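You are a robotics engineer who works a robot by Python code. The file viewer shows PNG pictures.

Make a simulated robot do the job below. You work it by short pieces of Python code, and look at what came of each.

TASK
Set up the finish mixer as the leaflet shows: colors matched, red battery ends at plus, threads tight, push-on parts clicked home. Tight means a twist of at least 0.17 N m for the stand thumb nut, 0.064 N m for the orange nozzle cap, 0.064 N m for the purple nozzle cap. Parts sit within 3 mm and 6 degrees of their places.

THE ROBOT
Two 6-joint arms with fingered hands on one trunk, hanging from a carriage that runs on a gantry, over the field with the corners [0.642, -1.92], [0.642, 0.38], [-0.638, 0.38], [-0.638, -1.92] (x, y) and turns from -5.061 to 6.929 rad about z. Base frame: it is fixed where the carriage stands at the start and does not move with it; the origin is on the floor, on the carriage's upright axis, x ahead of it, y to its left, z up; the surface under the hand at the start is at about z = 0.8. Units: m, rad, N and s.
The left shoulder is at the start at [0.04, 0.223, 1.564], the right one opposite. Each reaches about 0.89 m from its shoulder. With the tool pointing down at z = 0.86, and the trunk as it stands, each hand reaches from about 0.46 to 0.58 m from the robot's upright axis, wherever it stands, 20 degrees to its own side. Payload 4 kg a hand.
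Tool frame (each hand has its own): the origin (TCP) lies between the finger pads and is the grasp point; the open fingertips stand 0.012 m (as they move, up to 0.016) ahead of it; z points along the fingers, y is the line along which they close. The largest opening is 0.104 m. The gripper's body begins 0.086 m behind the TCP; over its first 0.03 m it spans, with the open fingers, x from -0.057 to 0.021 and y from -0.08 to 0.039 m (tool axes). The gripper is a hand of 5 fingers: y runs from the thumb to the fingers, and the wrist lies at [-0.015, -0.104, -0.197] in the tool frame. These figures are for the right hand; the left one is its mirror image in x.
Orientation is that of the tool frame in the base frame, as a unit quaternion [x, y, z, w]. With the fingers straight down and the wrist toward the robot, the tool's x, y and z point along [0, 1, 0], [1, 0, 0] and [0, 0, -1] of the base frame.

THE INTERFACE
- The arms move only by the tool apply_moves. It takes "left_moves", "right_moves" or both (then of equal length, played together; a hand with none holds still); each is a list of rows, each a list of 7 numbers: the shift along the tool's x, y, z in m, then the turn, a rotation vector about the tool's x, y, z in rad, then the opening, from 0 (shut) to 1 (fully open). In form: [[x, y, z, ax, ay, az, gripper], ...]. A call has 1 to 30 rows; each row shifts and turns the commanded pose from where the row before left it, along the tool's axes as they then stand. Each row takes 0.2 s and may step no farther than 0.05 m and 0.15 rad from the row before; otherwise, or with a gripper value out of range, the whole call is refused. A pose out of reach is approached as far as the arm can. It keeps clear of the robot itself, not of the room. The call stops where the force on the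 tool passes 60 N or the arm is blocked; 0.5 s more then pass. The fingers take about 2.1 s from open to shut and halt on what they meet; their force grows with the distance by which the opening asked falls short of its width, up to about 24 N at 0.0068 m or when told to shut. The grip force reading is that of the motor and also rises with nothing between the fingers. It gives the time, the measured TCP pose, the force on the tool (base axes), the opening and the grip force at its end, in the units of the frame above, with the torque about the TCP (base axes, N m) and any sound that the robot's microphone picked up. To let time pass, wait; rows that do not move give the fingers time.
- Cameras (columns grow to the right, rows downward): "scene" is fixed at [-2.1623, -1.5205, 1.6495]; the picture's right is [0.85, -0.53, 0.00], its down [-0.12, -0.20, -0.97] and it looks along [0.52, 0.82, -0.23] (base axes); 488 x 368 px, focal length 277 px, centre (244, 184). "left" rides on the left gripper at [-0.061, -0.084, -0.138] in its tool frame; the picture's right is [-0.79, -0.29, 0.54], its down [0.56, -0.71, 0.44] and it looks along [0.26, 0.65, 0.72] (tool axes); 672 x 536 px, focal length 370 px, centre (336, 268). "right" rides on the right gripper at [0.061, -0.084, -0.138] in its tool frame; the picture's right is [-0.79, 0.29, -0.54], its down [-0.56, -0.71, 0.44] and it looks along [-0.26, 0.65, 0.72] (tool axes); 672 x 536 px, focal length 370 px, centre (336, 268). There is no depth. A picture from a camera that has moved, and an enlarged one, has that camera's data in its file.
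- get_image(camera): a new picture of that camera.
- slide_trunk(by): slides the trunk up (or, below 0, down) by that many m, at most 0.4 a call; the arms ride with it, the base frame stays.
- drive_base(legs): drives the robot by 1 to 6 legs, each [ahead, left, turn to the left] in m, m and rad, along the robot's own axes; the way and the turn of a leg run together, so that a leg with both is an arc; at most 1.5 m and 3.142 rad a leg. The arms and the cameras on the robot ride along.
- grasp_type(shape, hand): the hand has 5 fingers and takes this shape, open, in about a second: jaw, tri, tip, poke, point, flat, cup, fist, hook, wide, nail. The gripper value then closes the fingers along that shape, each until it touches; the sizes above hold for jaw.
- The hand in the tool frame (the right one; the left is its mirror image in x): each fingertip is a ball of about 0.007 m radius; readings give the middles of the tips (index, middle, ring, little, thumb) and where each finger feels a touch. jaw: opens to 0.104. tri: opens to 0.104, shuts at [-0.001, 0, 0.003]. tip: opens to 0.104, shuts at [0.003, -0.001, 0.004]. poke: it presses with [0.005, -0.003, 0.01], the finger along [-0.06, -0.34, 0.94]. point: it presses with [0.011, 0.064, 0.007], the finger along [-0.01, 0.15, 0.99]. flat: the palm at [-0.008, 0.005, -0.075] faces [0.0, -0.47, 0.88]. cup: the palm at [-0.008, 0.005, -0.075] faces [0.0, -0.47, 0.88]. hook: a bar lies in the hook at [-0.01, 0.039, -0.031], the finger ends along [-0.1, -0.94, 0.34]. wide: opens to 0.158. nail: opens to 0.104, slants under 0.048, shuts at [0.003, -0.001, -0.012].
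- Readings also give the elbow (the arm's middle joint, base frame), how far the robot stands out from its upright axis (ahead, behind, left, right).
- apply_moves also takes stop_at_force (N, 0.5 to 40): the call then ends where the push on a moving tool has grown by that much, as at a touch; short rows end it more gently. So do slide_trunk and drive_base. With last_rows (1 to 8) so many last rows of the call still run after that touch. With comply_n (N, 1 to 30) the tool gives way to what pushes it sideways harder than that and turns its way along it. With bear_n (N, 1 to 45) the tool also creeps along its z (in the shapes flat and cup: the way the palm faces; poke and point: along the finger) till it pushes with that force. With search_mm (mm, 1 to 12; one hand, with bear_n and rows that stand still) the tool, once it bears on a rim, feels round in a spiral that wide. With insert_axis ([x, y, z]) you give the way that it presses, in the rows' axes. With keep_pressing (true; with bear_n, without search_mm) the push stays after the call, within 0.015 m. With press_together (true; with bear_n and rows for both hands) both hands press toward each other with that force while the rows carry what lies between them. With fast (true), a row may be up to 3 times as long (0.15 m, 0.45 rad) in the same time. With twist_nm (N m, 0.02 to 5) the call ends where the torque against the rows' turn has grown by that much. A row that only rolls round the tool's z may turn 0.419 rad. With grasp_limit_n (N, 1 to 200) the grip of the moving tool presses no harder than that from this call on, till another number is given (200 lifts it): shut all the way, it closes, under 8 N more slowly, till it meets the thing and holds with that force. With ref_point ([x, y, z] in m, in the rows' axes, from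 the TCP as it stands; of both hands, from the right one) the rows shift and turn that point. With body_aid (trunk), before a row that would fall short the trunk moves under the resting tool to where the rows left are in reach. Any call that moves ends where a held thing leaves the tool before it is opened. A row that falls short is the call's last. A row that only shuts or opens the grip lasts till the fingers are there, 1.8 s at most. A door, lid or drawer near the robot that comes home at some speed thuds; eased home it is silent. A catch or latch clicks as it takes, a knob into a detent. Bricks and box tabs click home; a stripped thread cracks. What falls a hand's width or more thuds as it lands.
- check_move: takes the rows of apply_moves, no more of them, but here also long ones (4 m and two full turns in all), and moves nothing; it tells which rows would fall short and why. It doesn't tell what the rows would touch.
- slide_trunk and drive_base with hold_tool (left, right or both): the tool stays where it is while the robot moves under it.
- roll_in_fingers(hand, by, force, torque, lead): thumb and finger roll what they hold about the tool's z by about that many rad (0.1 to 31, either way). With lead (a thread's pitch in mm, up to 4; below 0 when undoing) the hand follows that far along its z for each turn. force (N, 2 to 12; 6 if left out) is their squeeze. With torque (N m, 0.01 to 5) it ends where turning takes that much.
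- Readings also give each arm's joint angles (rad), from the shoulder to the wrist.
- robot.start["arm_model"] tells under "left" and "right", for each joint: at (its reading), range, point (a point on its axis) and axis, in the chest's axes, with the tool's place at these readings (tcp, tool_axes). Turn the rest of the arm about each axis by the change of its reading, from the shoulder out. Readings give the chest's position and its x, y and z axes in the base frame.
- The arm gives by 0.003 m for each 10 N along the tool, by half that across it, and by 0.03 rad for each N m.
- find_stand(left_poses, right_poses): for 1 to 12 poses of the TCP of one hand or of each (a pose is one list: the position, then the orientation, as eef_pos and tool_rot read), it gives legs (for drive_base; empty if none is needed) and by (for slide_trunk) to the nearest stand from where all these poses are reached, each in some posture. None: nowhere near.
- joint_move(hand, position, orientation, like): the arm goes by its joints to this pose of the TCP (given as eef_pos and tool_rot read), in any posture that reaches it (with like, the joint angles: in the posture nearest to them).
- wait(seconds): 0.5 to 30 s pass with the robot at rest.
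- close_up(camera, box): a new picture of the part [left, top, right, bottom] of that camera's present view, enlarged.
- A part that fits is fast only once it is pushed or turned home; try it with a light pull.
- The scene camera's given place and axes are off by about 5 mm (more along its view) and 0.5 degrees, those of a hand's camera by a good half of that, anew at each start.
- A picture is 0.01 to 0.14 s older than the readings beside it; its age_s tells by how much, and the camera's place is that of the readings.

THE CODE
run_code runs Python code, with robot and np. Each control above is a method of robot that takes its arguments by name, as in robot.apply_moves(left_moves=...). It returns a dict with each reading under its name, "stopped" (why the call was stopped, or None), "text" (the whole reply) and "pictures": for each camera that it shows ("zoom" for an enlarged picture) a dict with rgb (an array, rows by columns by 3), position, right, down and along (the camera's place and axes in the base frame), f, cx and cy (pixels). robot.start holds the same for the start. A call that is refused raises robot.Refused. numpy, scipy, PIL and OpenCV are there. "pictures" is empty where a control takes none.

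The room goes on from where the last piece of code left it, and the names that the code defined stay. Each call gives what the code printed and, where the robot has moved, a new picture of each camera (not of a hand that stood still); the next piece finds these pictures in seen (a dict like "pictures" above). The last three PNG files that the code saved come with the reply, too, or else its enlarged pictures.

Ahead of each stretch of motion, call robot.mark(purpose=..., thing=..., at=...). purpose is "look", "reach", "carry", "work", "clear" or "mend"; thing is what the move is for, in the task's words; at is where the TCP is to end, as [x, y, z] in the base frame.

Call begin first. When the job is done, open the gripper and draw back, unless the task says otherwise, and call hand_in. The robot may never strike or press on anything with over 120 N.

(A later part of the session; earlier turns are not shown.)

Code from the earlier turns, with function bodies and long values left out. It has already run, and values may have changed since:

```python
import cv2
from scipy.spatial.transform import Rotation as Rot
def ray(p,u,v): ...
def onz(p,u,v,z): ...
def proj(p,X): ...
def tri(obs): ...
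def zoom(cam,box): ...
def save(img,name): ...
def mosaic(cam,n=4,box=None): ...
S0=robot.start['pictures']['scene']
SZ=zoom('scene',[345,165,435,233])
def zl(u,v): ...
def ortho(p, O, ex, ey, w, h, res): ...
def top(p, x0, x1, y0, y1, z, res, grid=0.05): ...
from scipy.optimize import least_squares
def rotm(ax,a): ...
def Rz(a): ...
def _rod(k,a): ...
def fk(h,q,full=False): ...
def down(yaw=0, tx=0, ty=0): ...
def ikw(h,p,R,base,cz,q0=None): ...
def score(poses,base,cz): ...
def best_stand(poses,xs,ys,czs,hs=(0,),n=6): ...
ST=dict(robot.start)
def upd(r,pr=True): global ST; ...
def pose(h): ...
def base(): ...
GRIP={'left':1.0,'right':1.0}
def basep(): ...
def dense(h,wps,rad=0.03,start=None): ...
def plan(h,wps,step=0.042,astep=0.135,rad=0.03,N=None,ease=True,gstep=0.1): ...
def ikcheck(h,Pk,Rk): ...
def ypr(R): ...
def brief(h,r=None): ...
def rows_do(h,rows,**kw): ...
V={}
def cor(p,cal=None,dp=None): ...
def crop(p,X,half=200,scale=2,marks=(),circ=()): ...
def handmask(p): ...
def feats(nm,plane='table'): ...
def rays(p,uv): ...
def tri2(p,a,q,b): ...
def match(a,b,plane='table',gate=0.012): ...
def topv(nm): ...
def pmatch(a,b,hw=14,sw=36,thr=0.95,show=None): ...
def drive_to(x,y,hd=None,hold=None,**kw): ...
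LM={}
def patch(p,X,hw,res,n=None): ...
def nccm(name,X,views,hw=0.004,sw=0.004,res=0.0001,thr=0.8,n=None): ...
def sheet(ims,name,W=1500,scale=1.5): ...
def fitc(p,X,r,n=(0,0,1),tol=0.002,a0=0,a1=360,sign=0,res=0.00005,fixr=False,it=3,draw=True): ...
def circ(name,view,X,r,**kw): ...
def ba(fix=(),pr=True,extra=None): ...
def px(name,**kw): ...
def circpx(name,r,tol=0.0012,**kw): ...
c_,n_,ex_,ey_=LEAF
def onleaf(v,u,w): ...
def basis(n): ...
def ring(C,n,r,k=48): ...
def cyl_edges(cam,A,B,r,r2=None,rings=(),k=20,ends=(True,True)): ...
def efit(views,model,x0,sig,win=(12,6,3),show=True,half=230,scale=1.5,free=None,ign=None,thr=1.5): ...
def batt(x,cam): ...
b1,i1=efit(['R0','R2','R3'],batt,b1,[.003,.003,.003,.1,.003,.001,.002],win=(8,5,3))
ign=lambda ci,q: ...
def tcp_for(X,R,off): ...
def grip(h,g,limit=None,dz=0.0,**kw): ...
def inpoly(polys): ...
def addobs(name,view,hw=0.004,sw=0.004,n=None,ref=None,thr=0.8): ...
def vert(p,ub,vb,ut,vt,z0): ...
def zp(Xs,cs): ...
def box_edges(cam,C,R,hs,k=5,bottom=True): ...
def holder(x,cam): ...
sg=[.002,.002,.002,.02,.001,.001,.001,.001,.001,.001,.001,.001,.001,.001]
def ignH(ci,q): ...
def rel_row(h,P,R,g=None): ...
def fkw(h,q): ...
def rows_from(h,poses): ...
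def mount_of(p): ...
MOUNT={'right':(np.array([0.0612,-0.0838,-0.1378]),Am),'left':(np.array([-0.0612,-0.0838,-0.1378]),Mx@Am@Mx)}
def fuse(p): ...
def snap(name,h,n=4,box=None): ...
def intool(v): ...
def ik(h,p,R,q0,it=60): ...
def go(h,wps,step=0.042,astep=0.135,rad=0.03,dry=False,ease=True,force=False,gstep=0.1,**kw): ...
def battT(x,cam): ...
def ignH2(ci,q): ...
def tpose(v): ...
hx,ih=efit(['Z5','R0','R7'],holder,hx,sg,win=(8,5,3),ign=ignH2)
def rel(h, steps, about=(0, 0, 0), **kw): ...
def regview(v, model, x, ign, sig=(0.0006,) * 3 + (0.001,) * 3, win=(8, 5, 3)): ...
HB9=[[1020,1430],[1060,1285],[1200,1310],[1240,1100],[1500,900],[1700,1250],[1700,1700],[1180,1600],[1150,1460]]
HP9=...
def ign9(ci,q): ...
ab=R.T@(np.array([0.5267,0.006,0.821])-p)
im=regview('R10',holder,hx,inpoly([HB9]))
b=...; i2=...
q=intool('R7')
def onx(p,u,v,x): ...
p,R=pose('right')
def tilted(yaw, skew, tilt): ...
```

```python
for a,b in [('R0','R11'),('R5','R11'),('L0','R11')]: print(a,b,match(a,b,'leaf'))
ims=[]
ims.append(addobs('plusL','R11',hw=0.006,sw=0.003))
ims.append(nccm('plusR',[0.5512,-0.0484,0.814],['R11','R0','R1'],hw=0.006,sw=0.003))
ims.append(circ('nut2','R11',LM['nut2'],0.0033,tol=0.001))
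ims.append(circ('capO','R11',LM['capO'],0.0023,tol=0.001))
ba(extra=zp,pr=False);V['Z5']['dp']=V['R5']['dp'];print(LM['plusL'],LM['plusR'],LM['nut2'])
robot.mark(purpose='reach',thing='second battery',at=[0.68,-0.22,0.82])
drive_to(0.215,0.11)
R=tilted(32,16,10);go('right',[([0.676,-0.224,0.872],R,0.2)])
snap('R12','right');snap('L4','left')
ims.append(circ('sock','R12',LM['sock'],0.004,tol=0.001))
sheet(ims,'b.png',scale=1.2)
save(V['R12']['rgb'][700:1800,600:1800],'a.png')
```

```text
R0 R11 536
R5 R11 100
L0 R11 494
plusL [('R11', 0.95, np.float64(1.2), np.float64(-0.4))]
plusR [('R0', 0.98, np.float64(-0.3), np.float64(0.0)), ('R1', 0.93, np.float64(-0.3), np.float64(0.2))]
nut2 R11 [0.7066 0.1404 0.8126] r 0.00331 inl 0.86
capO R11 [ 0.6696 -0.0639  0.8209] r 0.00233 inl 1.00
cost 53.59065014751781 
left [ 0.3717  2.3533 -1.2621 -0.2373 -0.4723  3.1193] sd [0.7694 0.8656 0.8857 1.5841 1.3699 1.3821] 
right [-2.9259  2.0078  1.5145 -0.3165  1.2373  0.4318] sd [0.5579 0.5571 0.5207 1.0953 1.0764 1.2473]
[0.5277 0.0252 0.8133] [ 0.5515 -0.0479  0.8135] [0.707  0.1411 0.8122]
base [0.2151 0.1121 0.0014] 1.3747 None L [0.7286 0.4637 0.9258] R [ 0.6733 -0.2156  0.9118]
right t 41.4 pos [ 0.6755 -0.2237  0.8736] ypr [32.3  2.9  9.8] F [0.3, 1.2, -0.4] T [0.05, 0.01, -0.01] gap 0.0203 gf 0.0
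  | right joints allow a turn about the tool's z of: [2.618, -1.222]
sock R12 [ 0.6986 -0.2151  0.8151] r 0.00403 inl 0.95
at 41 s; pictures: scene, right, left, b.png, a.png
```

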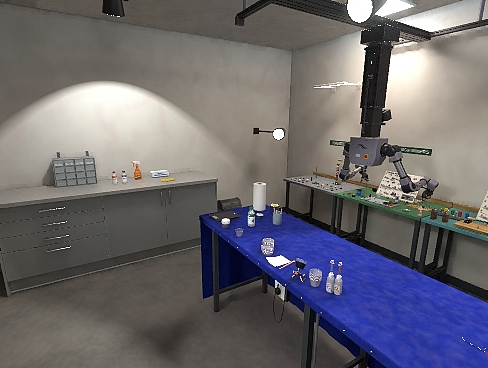

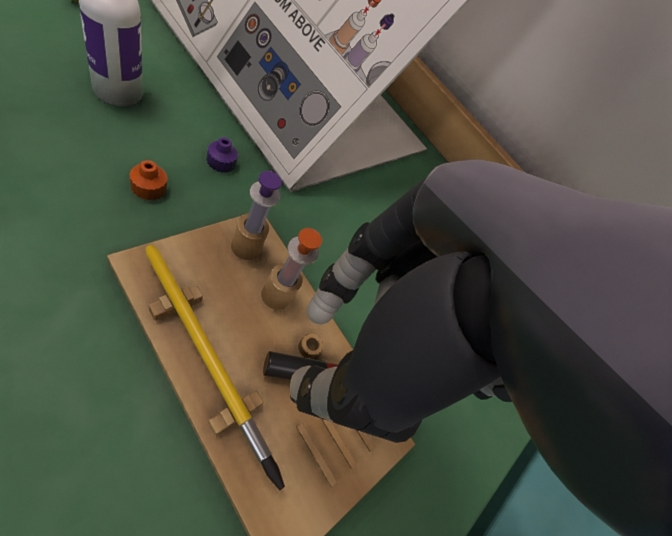

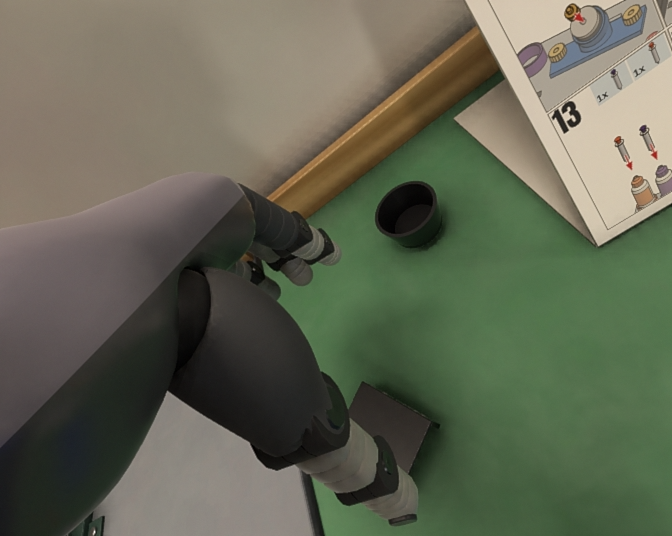

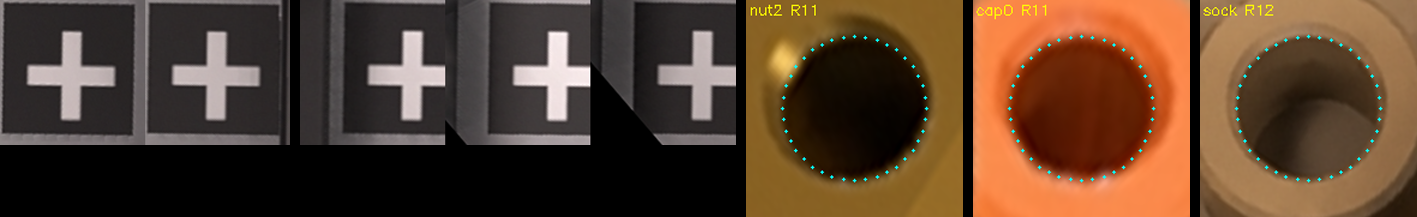

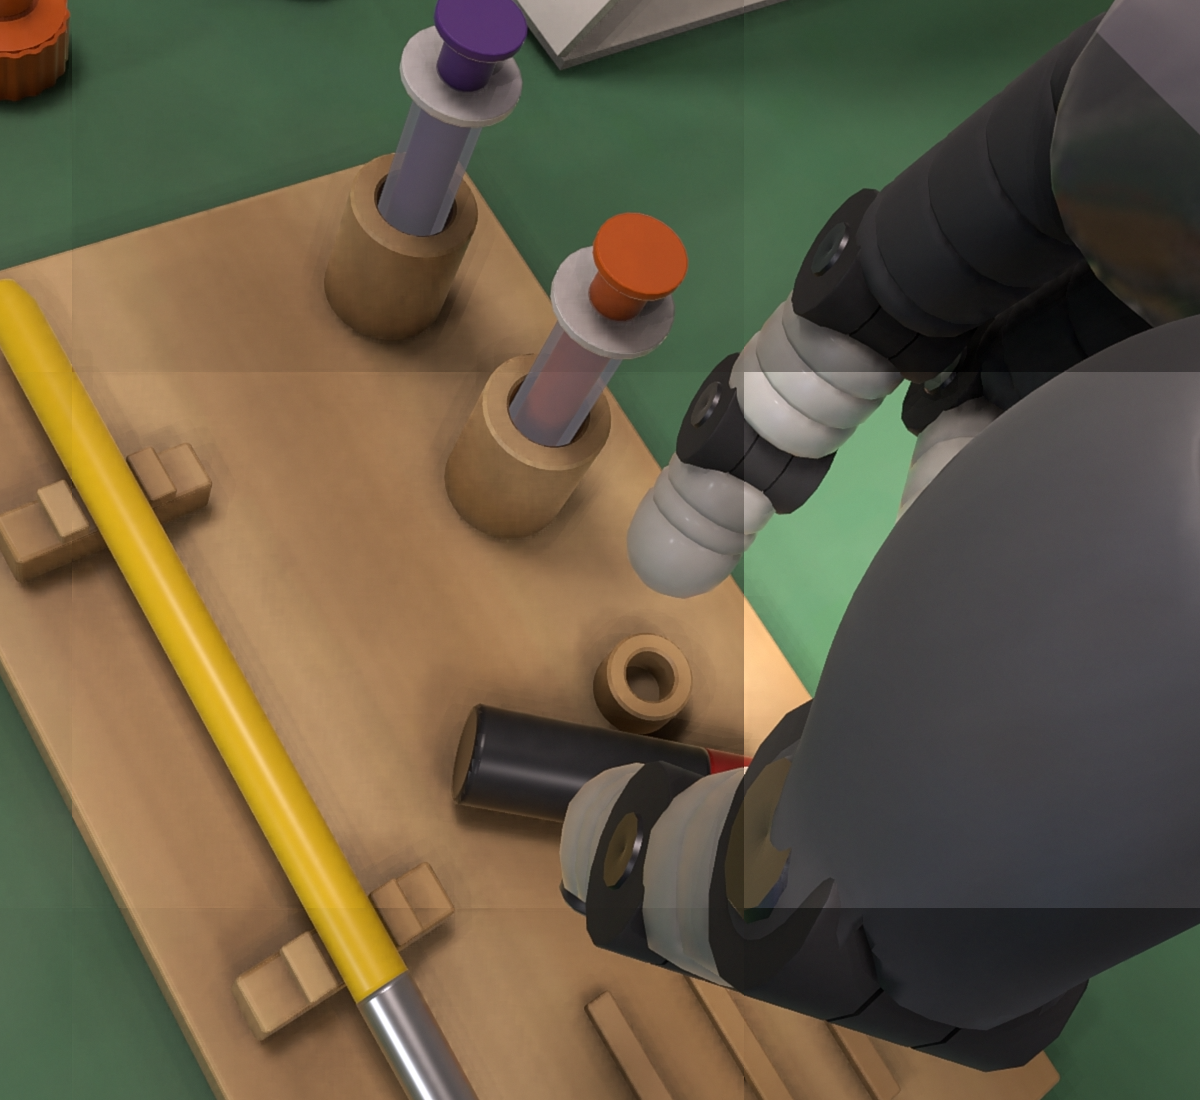

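```python
for a,b in [('R0','R12'),('R11','R12'),('L0','L4'),('L2','L4')]: print(a,b,match(a,b,'leaf'))
ims=[]
for k in('lf_br','lf_c1','lf_c2','lf_red'): ims.append(addobs(k,'R12',n=(ex_,ey_)))
for k,r_ in(('capO',0.0023),('capP',0.0023),('syrO',0.0063),('syrP',0.0063)): ims.append(circ(k,'R12',LM[k]+[-0.001,0,0],r_,tol=0.0012))
ba(extra=zp,pr=False);V['Z5']['dp']=V['R5']['dp']
b1,i1=efit(['R0','R2','R3','R4'],batt,b1+[0.0005,0,0.001,0,0,0,0],[.003,.003,.003,.1,.003,.001,.002],win=(10,5,3));print(b1,np.degrees(b1[3]),LM['sock'])
q=intool('R12');print(ST['right_fingertips'])
for x in(0.006,0.007,0.008,0.009): print(onx(q,1284,1241,x))
print(tpose('R12')[0],pose('right')[0])
sheet(ims,'b.png',scale=1.2)
```

```text
R0 R12 188
R11 R12 145
L0 L4 109
L2 L4 108
lf_br [('R12', 0.99, np.float64(-0.9), np.float64(0.9))]
lf_c1 [('R12', 1.0, np.float64(-0.8), np.float64(1.0))]
lf_c2 [('R12', 0.99, np.float64(-0.8), np.float64(1.0))]
lf_red [('R12', 0.99, np.float64(-1.0), np.float64(0.9))]
capO R12 [ 0.6687 -0.063   0.8207] r 0.00233 inl 1.00
capP R12 [ 0.7278 -0.0551  0.8209] r 0.00230 inl 1.00
syrO R12 [ 0.6997 -0.175   0.8763] r 0.00622 inl 0.95
syrP R12 [ 0.7006 -0.1351  0.8765] r 0.00620 inl 0.94
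cost 76.2228279886362 
left [-0.0674  2.0115 -1.2154 -0.2648 -0.8544  2.7016] sd [0.6847 0.8019 0.8309 1.4885 1.2856 1.2982] 
right [-3.4885  2.042   1.3164  0.1459  0.8719 -0.1628] sd [0.5211 0.4925 0.4795 0.9407 0.9888 1.1874]
[ 0.6871 -0.2269  0.8146 -0.735   0.0485  0.0069  0.0063] -42.114902816081624 [ 0.6997 -0.2158  0.8152]
[[0.0067, 0.0174, 0.0042], [-0.0096, -0.0035, -0.048], [-0.0264, -0.0066, -0.0563], [-0.0431, -0.011, -0.0617], [0.0003, -0.0182, 0.0025]]
[0.006  0.0179 0.0057]
[0.007  0.0159 0.0029]
[0.008  0.014  0.0002]
[ 0.009   0.0121 -0.0026]
[ 0.6752 -0.2246  0.874 ] [ 0.6755 -0.2237  0.8736]
at 41 s; pictures: b.png
```

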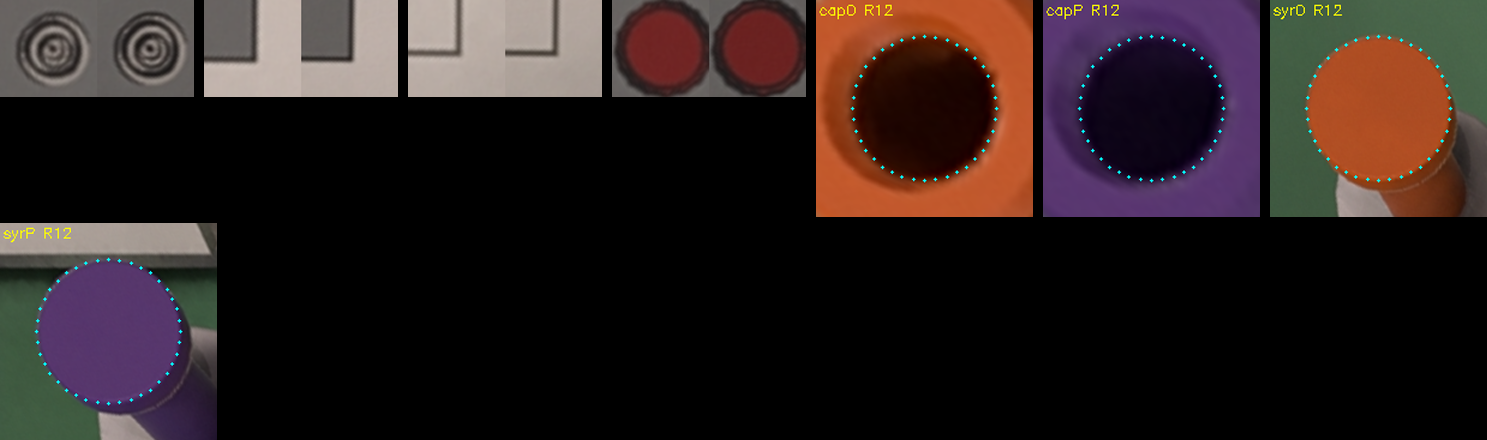

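```python
def goto_true(h,view,wps,**kw):
    # waypoints given for the true tool pose, as registered in that view
    Pt,Rt=tpose(view);p,R=pose(h);E=R@Rt.T
    return go(h,[(p+(np.asarray(w[0])-Pt),E@w[1],*w[2:]) for w in wps],**kw)
sdir=-np.array([np.cos(b1[3]),np.sin(b1[3]),0]);pdir=np.array([-np.sin(b1[3]),np.cos(b1[3]),0])
print('socket s,p',(LM['sock']-b1[:3])@sdir,(LM['sock']-b1[:3])@pdir)
R=tilted(32,16,10);I=b1[:3]+sdir*0.0125+pdir*0.0183;I[2]=0.8157
T=tcp_for(I,R,[0.0063,0.0174,0.0045]);th=T+R@[0.0003,-0.0182,0.003];print(T,'thumb s,p,z',(th-b1[:3])@sdir,(th-b1[:3])@pdir,th[2])
robot.mark(purpose='reach',thing='second battery',at=list(T))
r=goto_true('right','R12',[(T+[0,0,0.03],R),(T,R)],step=0.005,rad=0.01,ease=False,stop_at_force=2.5)
snap('R13','right',box=[170,270,500,400])
save(V['R13']['rgb'][1072:1608,800:1700],'a.png')
```

```text
socket s,p -0.001934383911055531 0.01674552552922114
[ 0.6792 -0.22    0.8199] thumb s,p,z 0.016151241159711078 -0.017582134977572335 0.817879639292384
right t 44.4 pos [ 0.6799 -0.2198  0.8202] ypr [32.2  2.8  9.8] F [0.3, 0.2, 2.0] T [-0.01, 0.02, -0.03] gap 0.0206 gf 0.1
  STOPPED: stopped in row 11 (right hand): the force on the tool changed by as much as was asked; the commanded pose now lies on the row's line, as far along as the tool got
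  | right_touch: [[0.0034, 0.0196, 0.0127], -, -, -, [0.0037, -0.0238, 0.0059]]
  | right joints allow a turn about the tool's z of: [3.316, -1.396]
  | stopped in row 11 (right hand): the force on the tool changed by as much as was asked; the commanded pose now lies on the row's line, as far along as the tool got
at 44 s; pictures: scene, right, a.png
```

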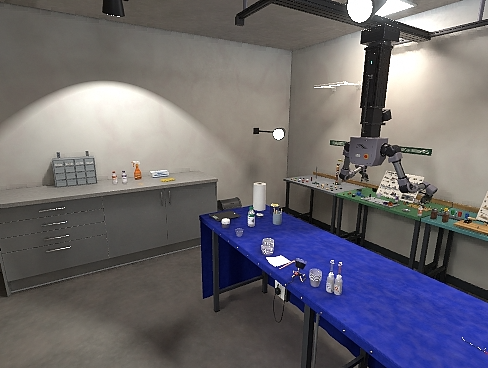

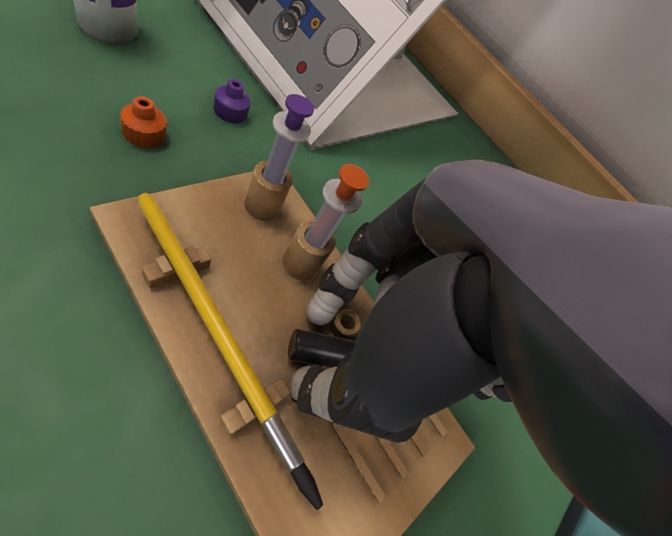

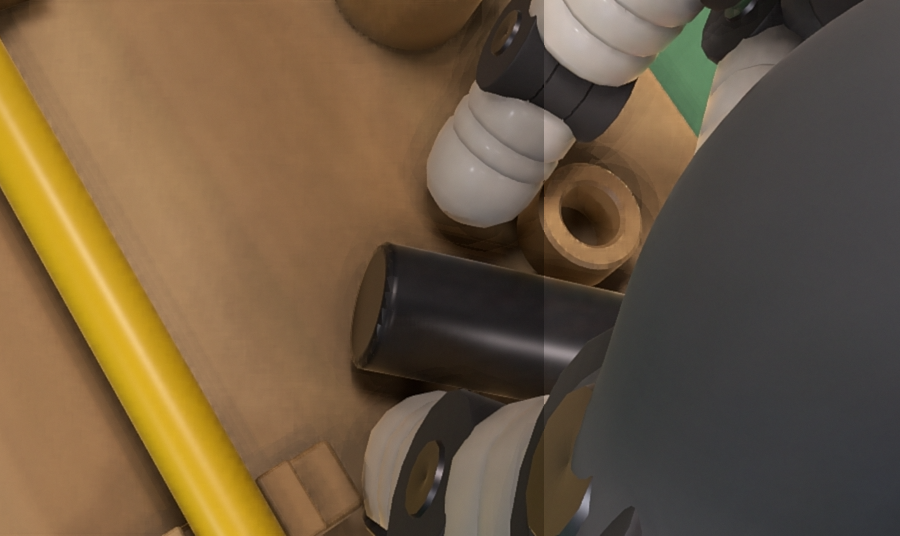

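```python
grip('right',0.0,limit=14)
p,R=pose('right')
robot.mark(purpose='carry',thing='second battery',at=[0.55,0.0,0.85])
go('right',[(p+[-0.002,-0.002,0.035],R)],step=0.015)
snap('R14','right')
save(cv2.resize(V['R14']['rgb'][1000:1800,900:1700],None,fx=1.5,fy=1.5),'a.png')
z=zoom('scene',[405,185,435,208]);save(cv2.resize(z['rgb'],None,fx=2,fy=2,interpolation=cv2.INTER_CUBIC),'b.png')
```

```text
right t 45.1 pos [ 0.6794 -0.2184  0.8218] ypr [32.2  2.8  9.8] F [0.7, 0.1, 2.0] T [-0.01, 0.02, -0.02] gap 0.0053 gf 7.9
  | left_mean force: [0.13, -0.03, -0.12]
  | right_mean force: [0.34, 0.12, 0.95]
  | right_touch: [[0.0043, 0.0092, 0.007], -, -, -, [0.0009, -0.0074, 0.0052]]
  | right joints allow a turn about the tool's z of: [3.316, -1.396]
  tips [0.0068, 0.0117, 0.0042] [-0.0096, -0.0035, -0.048] [0.0001, -0.0131, 0.0047]
right t 46.3 pos [ 0.6766 -0.2213  0.8545] ypr [32.2  2.8  9.8] F [-0.4, -0.3, 0.3] T [-0.04, 0.02, -0.01] gap 0.0096 gf 13.8
  | right_touch: [[0.0055, 0.0064, 0.0037], -, -, -, [0.0005, -0.007, 0.0041]]
  | right joints allow a turn about the tool's z of: [2.793, -1.92]
at 46 s; pictures: scene, right, a.png, b.png
```

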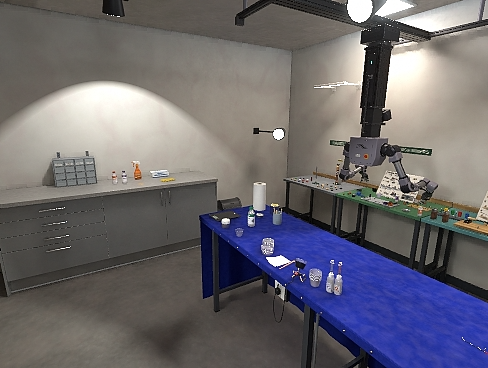

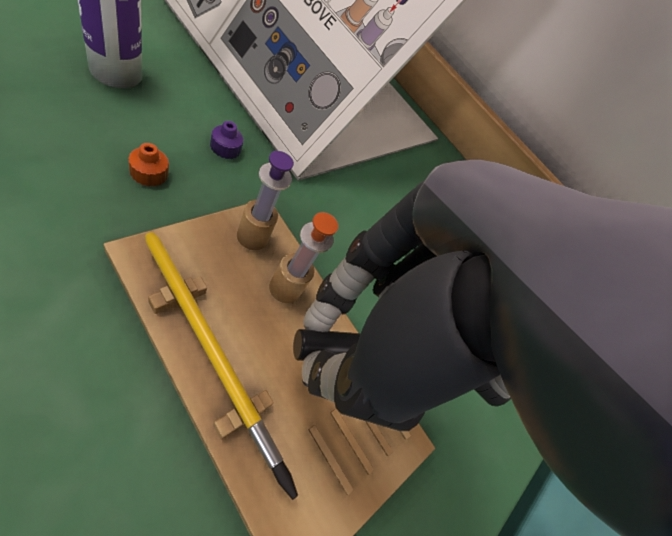

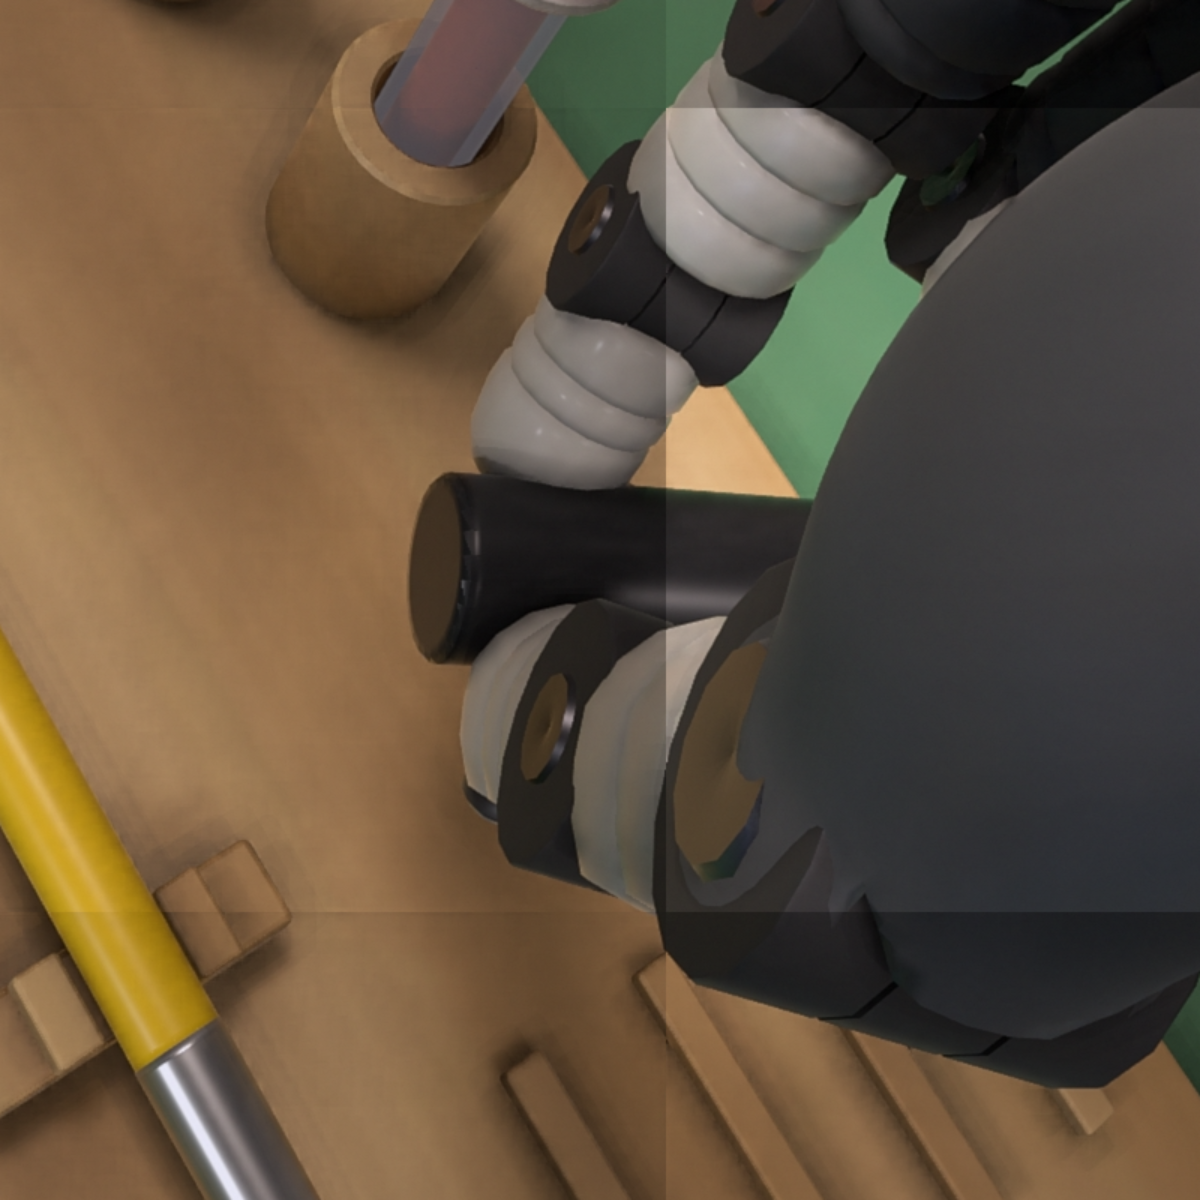

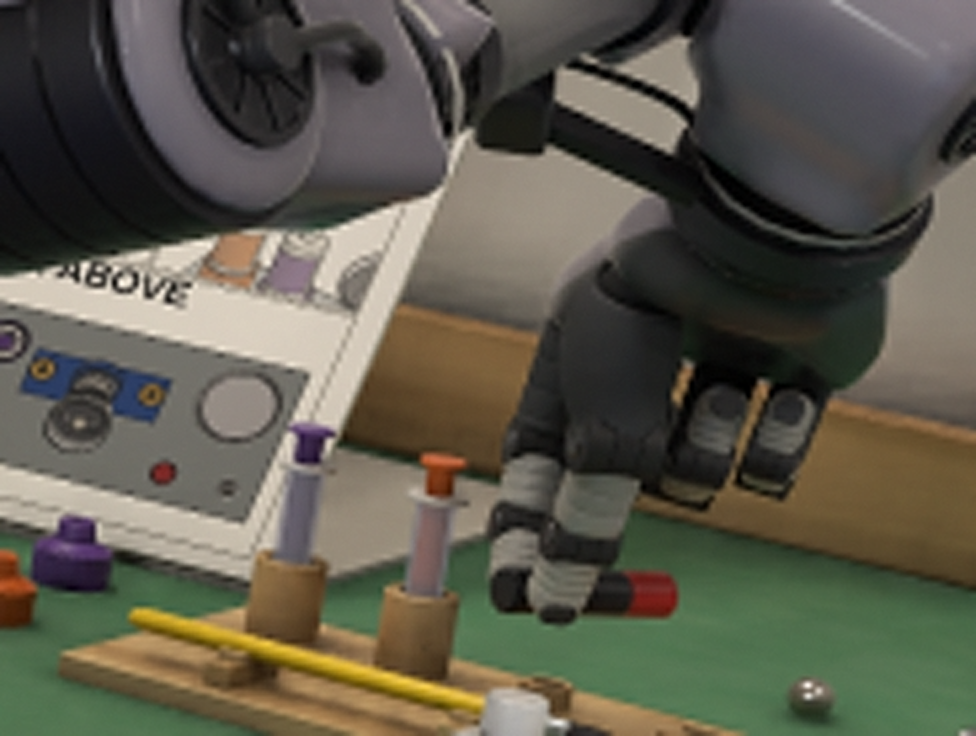

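```python
SCAL=np.zeros(6)
def scor(p):
    q=dict(p);D=Rot.from_rotvec(SCAL[3:]).as_matrix();q['position']=p['position']+SCAL[:3]
    for k in('right','down','along'): q[k]=D@p[k]
    q['h']=None;return q
def szoom(X,w=40):
    c=proj(scor(S0),X);h=w*368/488;return scor(zoom('scene',[c[0]-w/2,c[1]-h/2,c[0]+w/2,c[1]+h/2]))
SO=[(z,np.array(uv)/2,X) for uv,X in[((312,428),LM['syrP']),((443,459),LM['syrO']),((811,696),LM['ball']),((77,518),LM['capP']+[0,0,0.0005])]]
SO+=[(SZ,np.array(uv)/2,X) for uv,X in[((463,353.5),LM['nut2']),((649,402),LM['capO']+[0,0,0.0005]),((548,425.5),None),((704,376),None)] if X is not None]
def fs(x):
    global SCAL
    SCAL=x;return np.r_[np.concatenate([(proj(scor(p),X)-uv)*1500/p['f']/0.4 for p,uv,X in SO]),x[:3]/0.006,x[3:]/0.008]
s=least_squares(fs,np.zeros(6),x_scale=0.001);print(fs(s.x).round(1),SCAL*1e3)
def Tview(p,view):
    # a world camera expressed in the tool frame of that view
    P,R=tpose(view);q=dict(p);q['position']=R.T@(p['position']-P)
    for k in('right','down','along'): q[k]=R.T@p[k]
    q['h']=None;return q
def batt2(x,cam):
    # x[:3] is the axis point 10 mm from the black end
    d=np.array([np.cos(x[3])*np.cos(x[4]),np.sin(x[3])*np.cos(x[4]),np.sin(x[4])]);A=x[:3]+d*0.010
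    return cyl_edges(cam,A,A-d*0.0488,0.0069,rings=(0.0488*0.722,))
HP14=[[1200,1600],[1205,1450],[1245,1410],[1300,1395],[1340,1410],[1385,1408],[1420,1370],[1440,1250],[1700,1250],[1700,1700]]
zs=Tview(scor(z),'R14')
def ign14(ci,q): return inpoly([HP14])(0,q) if ci==0 else (q[:,0]<305)
bt,i2=efit([intool('R14'),zs],batt2,[0.003,-0.001,0.005,np.radians(-22),0.17],[.003,.003,.0005,.2,.1],win=(14,8,5,3),ign=ign14);print(bt,np.degrees(bt[3:]))
P,R=tpose('R14');d=R@[np.cos(bt[3])*np.cos(bt[4]),np.sin(bt[3])*np.cos(bt[4]),np.sin(bt[4])];print(d,np.degrees(np.arctan2(d[1],d[0])))
sheet(i2,'a.png',scale=1.2)
```

```text
[ 0.2 -0.9  0.4 -0.3 -0.6  0.1  0.2 -0.4  1.   0.7 -1.2  0.8  0.3  0.8  0.1 -0.5 -0.8  1.4] [ 1.5307  4.6704  0.8344 -3.9655 -6.2272 11.2554]
[ 0.0023  0.0002  0.0067 -0.4183  0.1953] [-23.9665  11.1881]
[-0.8271  0.5617 -0.0194] 145.81581626971504
at 46 s; pictures: a.png
```

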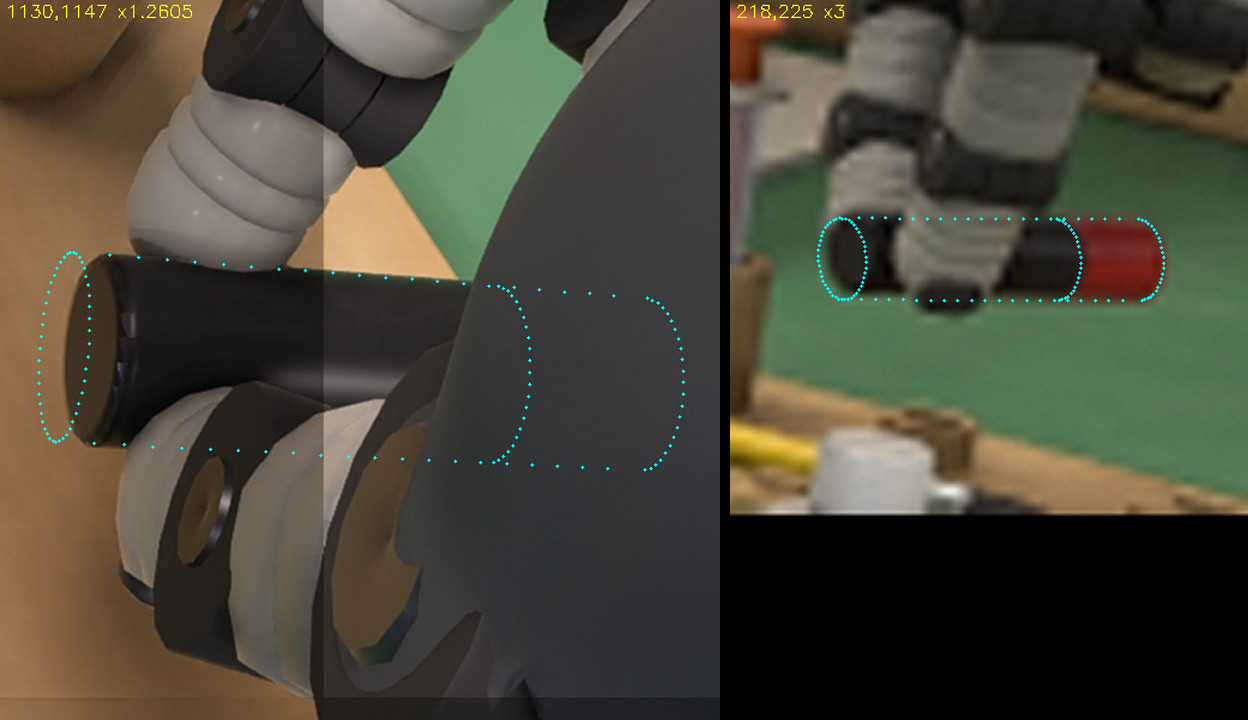

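```python
bt,i2=efit([intool('R14'),zs],batt2,[0.0002,0.0,0.0055,np.radians(-24),0.19],[.003,.003,.0005,.2,.1],win=(8,5,3),ign=ign14);print(bt,np.degrees(bt[3:]))
hx,ih=efit(['Z5','R0','R7','R11'],holder,hx,sg,win=(8,5,3),ign=lambda ci,q:ignH2(ci,q) if ci<3 else np.linalg.norm(q-proj(V['R11'],[0.527,-0.013,0.821]),axis=1)<0);print(hx*1e3)
slotF=np.array([hx[0],hx[1],hx[2]+0.007])+Rz(hx[3])@[hx[12],0,0];print(slotF)
p,R=pose('right');R2=Rz(np.radians(-56.5))@R
tgt=slotF+Rz(hx[3])@[0,0.0005+0.0144,0];T=tcp_for(tgt+[0,0,0.021],R2,bt[:3]);print(T)
b,cz=basep();D=np.array([0.14-b[0],0.30-b[1],0])
robot.mark(purpose='carry',thing='second battery',at=list(T))
go('right',[(p+[-0.012,0,0.03],Rz(np.radians(-8))@R),([T[0]-D[0],T[1]-D[1],0.885],R2)],rad=0.02)
drive_to(0.14,0.30)
go('right',[(T,R2)],step=0.02)
snap('R15','right');zs=szoom(T)
save(cv2.resize(V['R15']['rgb'][1000:1800,800:1700],None,fx=1.5,fy=1.5),'a.png')
save(cv2.resize(zs['rgb'],None,fx=2,fy=2,interpolation=cv2.INTER_CUBIC),'b.png')
```

```text
[ 0.0002  0.0015  0.0073 -0.4404  0.2014] [-25.2309  11.5369]
[539.5897 -13.2489 813.6131 -16.1603  26.1342   3.7917  23.9219  15.2801  18.0084   5.6373   3.7366   6.7292  12.5631   7.6723]
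[ 0.5522 -0.0135  0.8206]
[0.5507 0.0006 0.8488]
right t 48.5 pos [ 0.628  -0.1866  0.8868] ypr [-24.5   2.8  10. ] F [-0.2, -0.7, 0.3] T [-0.02, 0.03, 0.01] gap 0.0085 gf 13.9
  | right_touch: [[0.0043, 0.0075, 0.0044], -, -, -, [0.001, -0.0064, 0.0036]]
  | right joints allow a turn about the tool's z of: [1.571, -2.443]
base [0.1405 0.2977 0.0015] 1.3752 None L [0.654  0.65   0.9274] R [0.5525 0.0004 0.8846]
right t 51.3 pos [0.5493 0.     0.8521] ypr [-24.5   2.7   9.9] F [0.4, -0.6, -0.6] T [0.05, 0.01, 0.0] gap 0.0084 gf 13.6
  | right_touch: [[0.0051, 0.0065, 0.0061], -, -, -, [0.001, -0.0066, 0.0039]]
  | right joints allow a turn about the tool's z of: [1.745, -2.443]
at 51 s; pictures: scene, right, left, a.png, b.png
```

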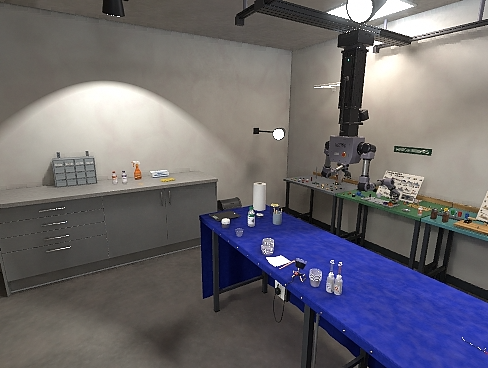

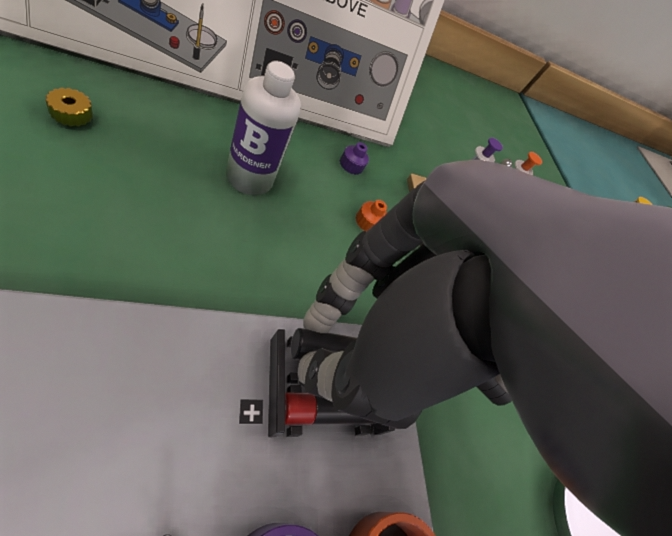

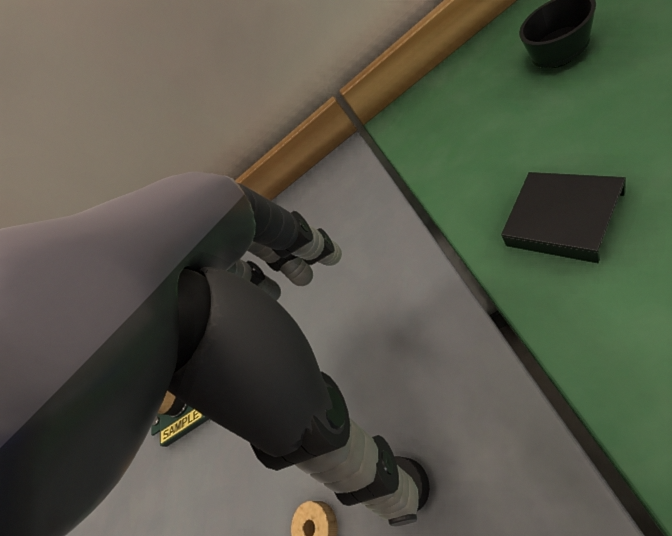

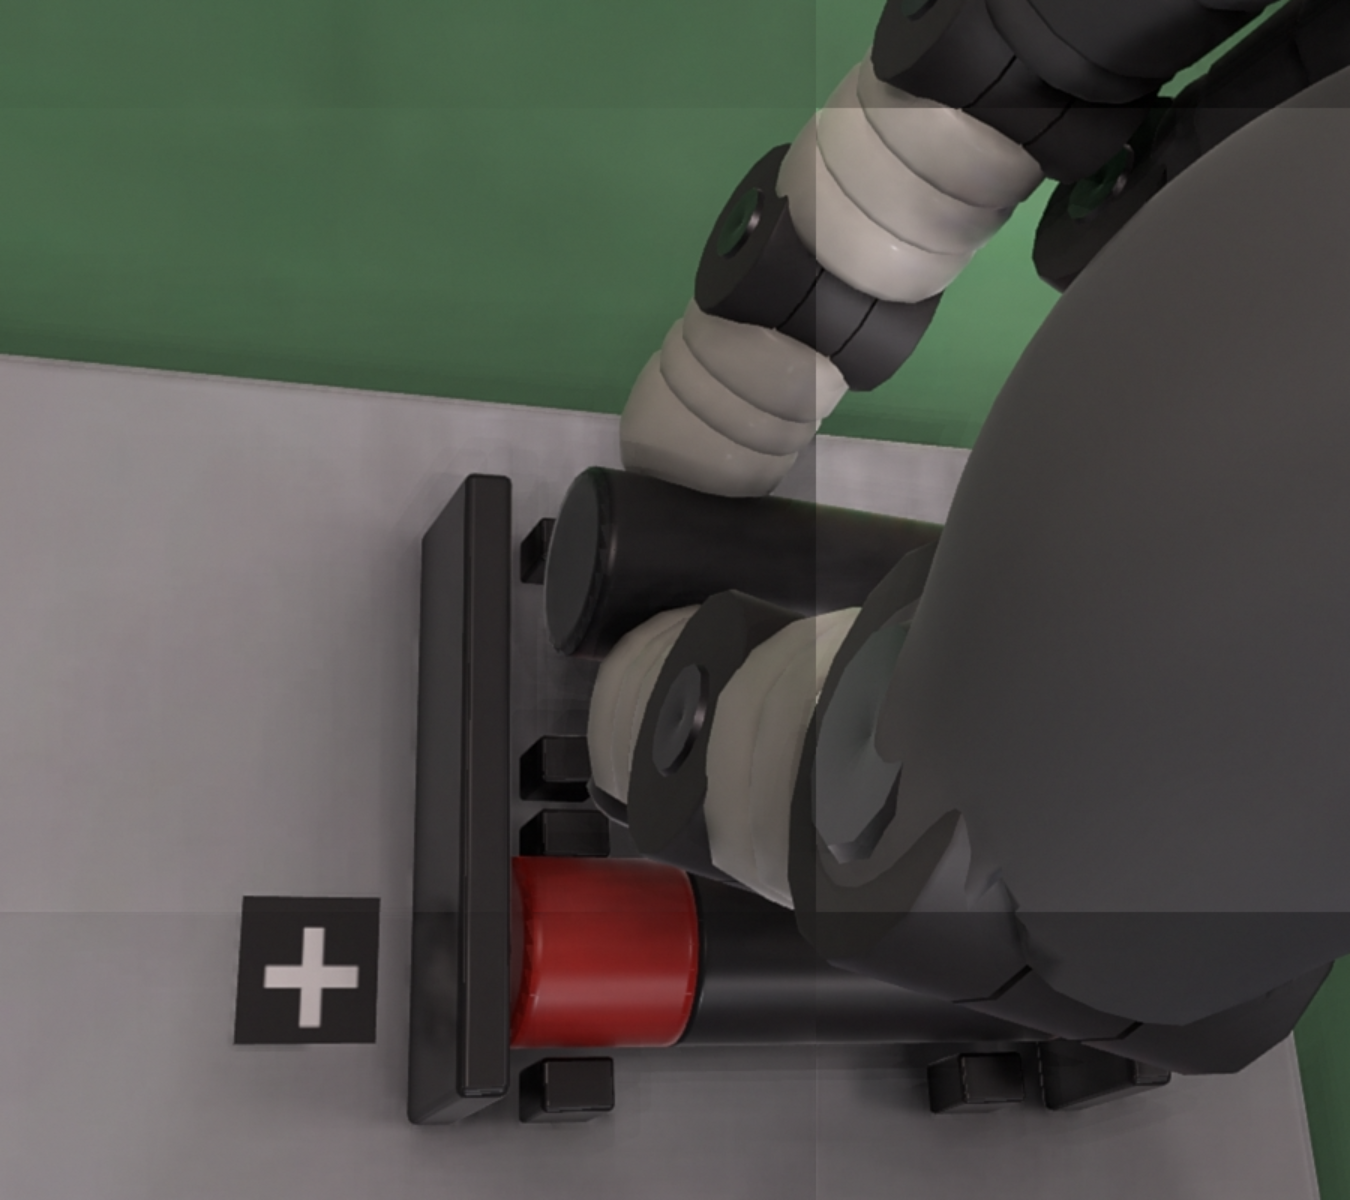

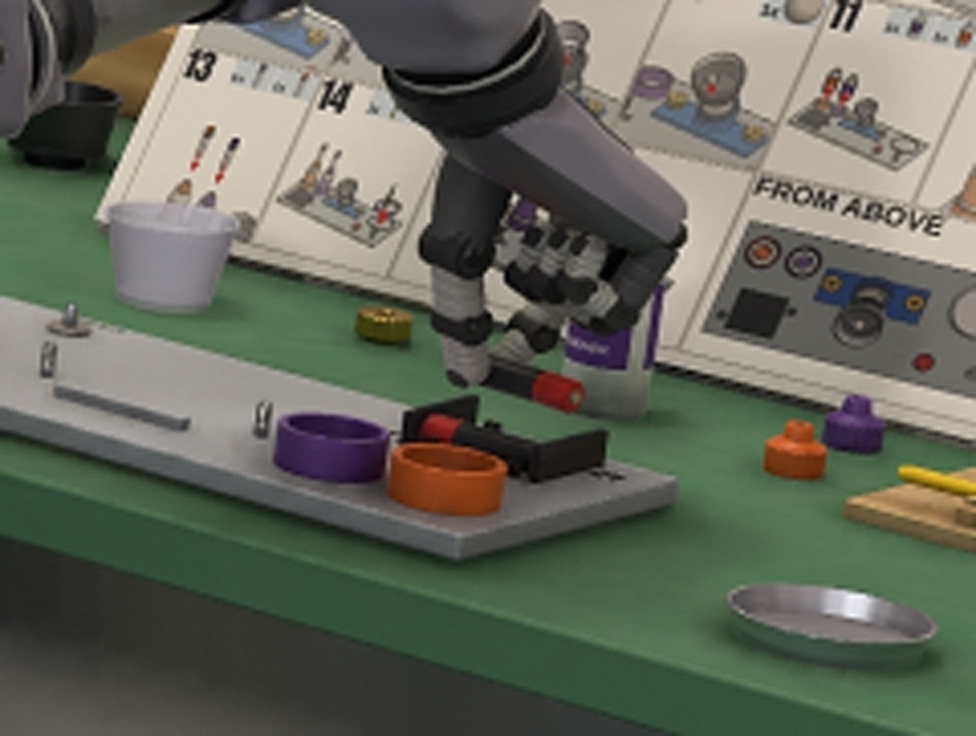

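```python
EST={}
def meas(h):
    P,R=np.array(ST[h+'_eef_pos'],float),Rot.from_quat(ST[h+'_tool_rot']).as_matrix()
    p=robot.get_image(camera=h)['pictures'][h];t,A=MOUNT[h]
    Rc=Rot.from_matrix(np.stack([p['right'],p['down'],p['along']],1)@A.T).as_matrix();pc=p['position']-Rc@t
    return (P+pc)/2,Rot.from_matrix(np.array([Rc,R])).mean().as_matrix()
def pose(h):
    if h not in EST: EST[h]=meas(h)
    return EST[h][0].copy(),EST[h][1].copy()
def kal(h,pred,K):
    m=meas(h)
    if pred is None: EST[h]=m;return
    d=m[0]-pred[0];w=Rot.from_matrix(m[1]@pred[1].T).as_rotvec()
    if np.linalg.norm(d)>0.0028: K=max(K,0.85)
    EST[h]=(pred[0]+K*d,Rot.from_rotvec(max(K,0.6)*w).as_matrix()@pred[1])
def after_rows(pr,rows,ref=None):
    P,R=pr;a=np.zeros(3) if ref is None else np.array(ref,float)
    for w in rows:
        X=P+R@a+R@np.array(w[:3]);R=R@Rot.from_rotvec(w[3:6]).as_matrix();P=X-R@a
    return P,R
LOADED={'left':False,'right':False}
def rows_do(h,rows,**kw):
    pr=pose(h);r=upd(robot.apply_moves(**{h+'_moves':rows},**kw),False);GRIP[h]=rows[-1][6]
    f=np.linalg.norm(ST[h+'_ft_force'])>2.0
    free=not(r['stopped'] or f or LOADED[h] or any(k in kw for k in('bear_n','comply_n','body_aid')) or 'out of reach' in r['text'])
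    kal(h,after_rows(pr,rows,kw.get('ref_point')) if free else None,0.4);LOADED[h]=f
    brief(h,r);return r
def drive_to(x,y,hd=None,hold=None,**kw):
    b,cz=basep();d=Rz(-b[2])@np.array([x-b[0],y-b[1],0]);t=0 if hd is None else np.radians(hd)-b[2]
    if abs(t)>0.02:
        M=np.array([[np.sin(t),-(1-np.cos(t))],[1-np.cos(t),np.sin(t)]])/t;d[:2]=np.linalg.solve(M,d[:2])
    else: t=0
    if hold: kw['hold_tool']=hold
    pr={h:pose(h) for h in('left','right')}
    r=upd(robot.drive_base(legs=[[float(d[0]),float(d[1]),float(t)]],**kw),False);b2,cz2=basep();E=Rz(b2[2]-b[2])
    for h in pr:
        if hold in(h,'both'): kal(h,pr[h],0.7)
        else: kal(h,(E@(pr[h][0]-[b[0],b[1],0])+[b2[0],b2[1],0],E@pr[h][1]),0.55)
    print('base',np.round(basep()[0],4),basep()[1],r['stopped'],'L',pose('left')[0],'R',pose('right')[0]);return r
def snap(name,h,n=4,box=None):
    p=mosaic(h,n,box);p['h']=h;p['n']=n
    if h!='scene':
        P,R=pose(h);t,A=MOUNT[h];p.update(tp=P,tR=R,tips=np.array(ST[h+'_fingertips']),position=P+R@t);p['right'],p['down'],p['along']=(R@A).T
    V[name]=p;return p
HB15=[[1160,1380],[1190,1305],[1215,1250],[1240,1100],[1500,900],[1700,1250],[1700,1720],[1330,1640],[1330,1700],[1140,1700],[1140,1570],[1190,1560],[1185,1450]]
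im=regview('R15',holder,hx,inpoly([HB15]),sig=(0.001,)*3+(0.001,)*3,win=(14,8,5,3))
HP15=[[1185,1600],[1195,1450],[1235,1410],[1290,1390],[1340,1405],[1385,1400],[1420,1365],[1440,1250],[1700,1250],[1700,1700]]
zt=Tview(zs,'R15')
bt,i2=efit([intool('R15'),zt],batt2,[0.0005,0.001,0.0062,np.radians(-20),0.19],[.003,.003,.0005,.2,.1],win=(12,8,5,3),ign=lambda ci,q:inpoly([HP15])(0,q) if ci==0 else q[:,0]<250);print(bt,np.degrees(bt[3:]))
P,R=tpose('R15');d=R@[np.cos(bt[3])*np.cos(bt[4]),np.sin(bt[3])*np.cos(bt[4]),np.sin(bt[4])];print(P+R@bt[:3],'tgt',tgt,d,np.degrees(np.arctan2(d[1],d[0])))
sheet(im+i2,'a.png',scale=1.2)
```

```text
R15 dp [0.2698 0.2863 0.0983 0.3342 1.3757 1.1119]
[ 0.001   0.0009  0.0076 -0.3275  0.1786] [-18.767   10.2326]
[0.5508 0.0023 0.8441] tgt [0.5524 0.0014 0.8206] [ 0.1046  0.9945 -0.0006] 83.99871438485387
at 51 s; pictures: a.png
```

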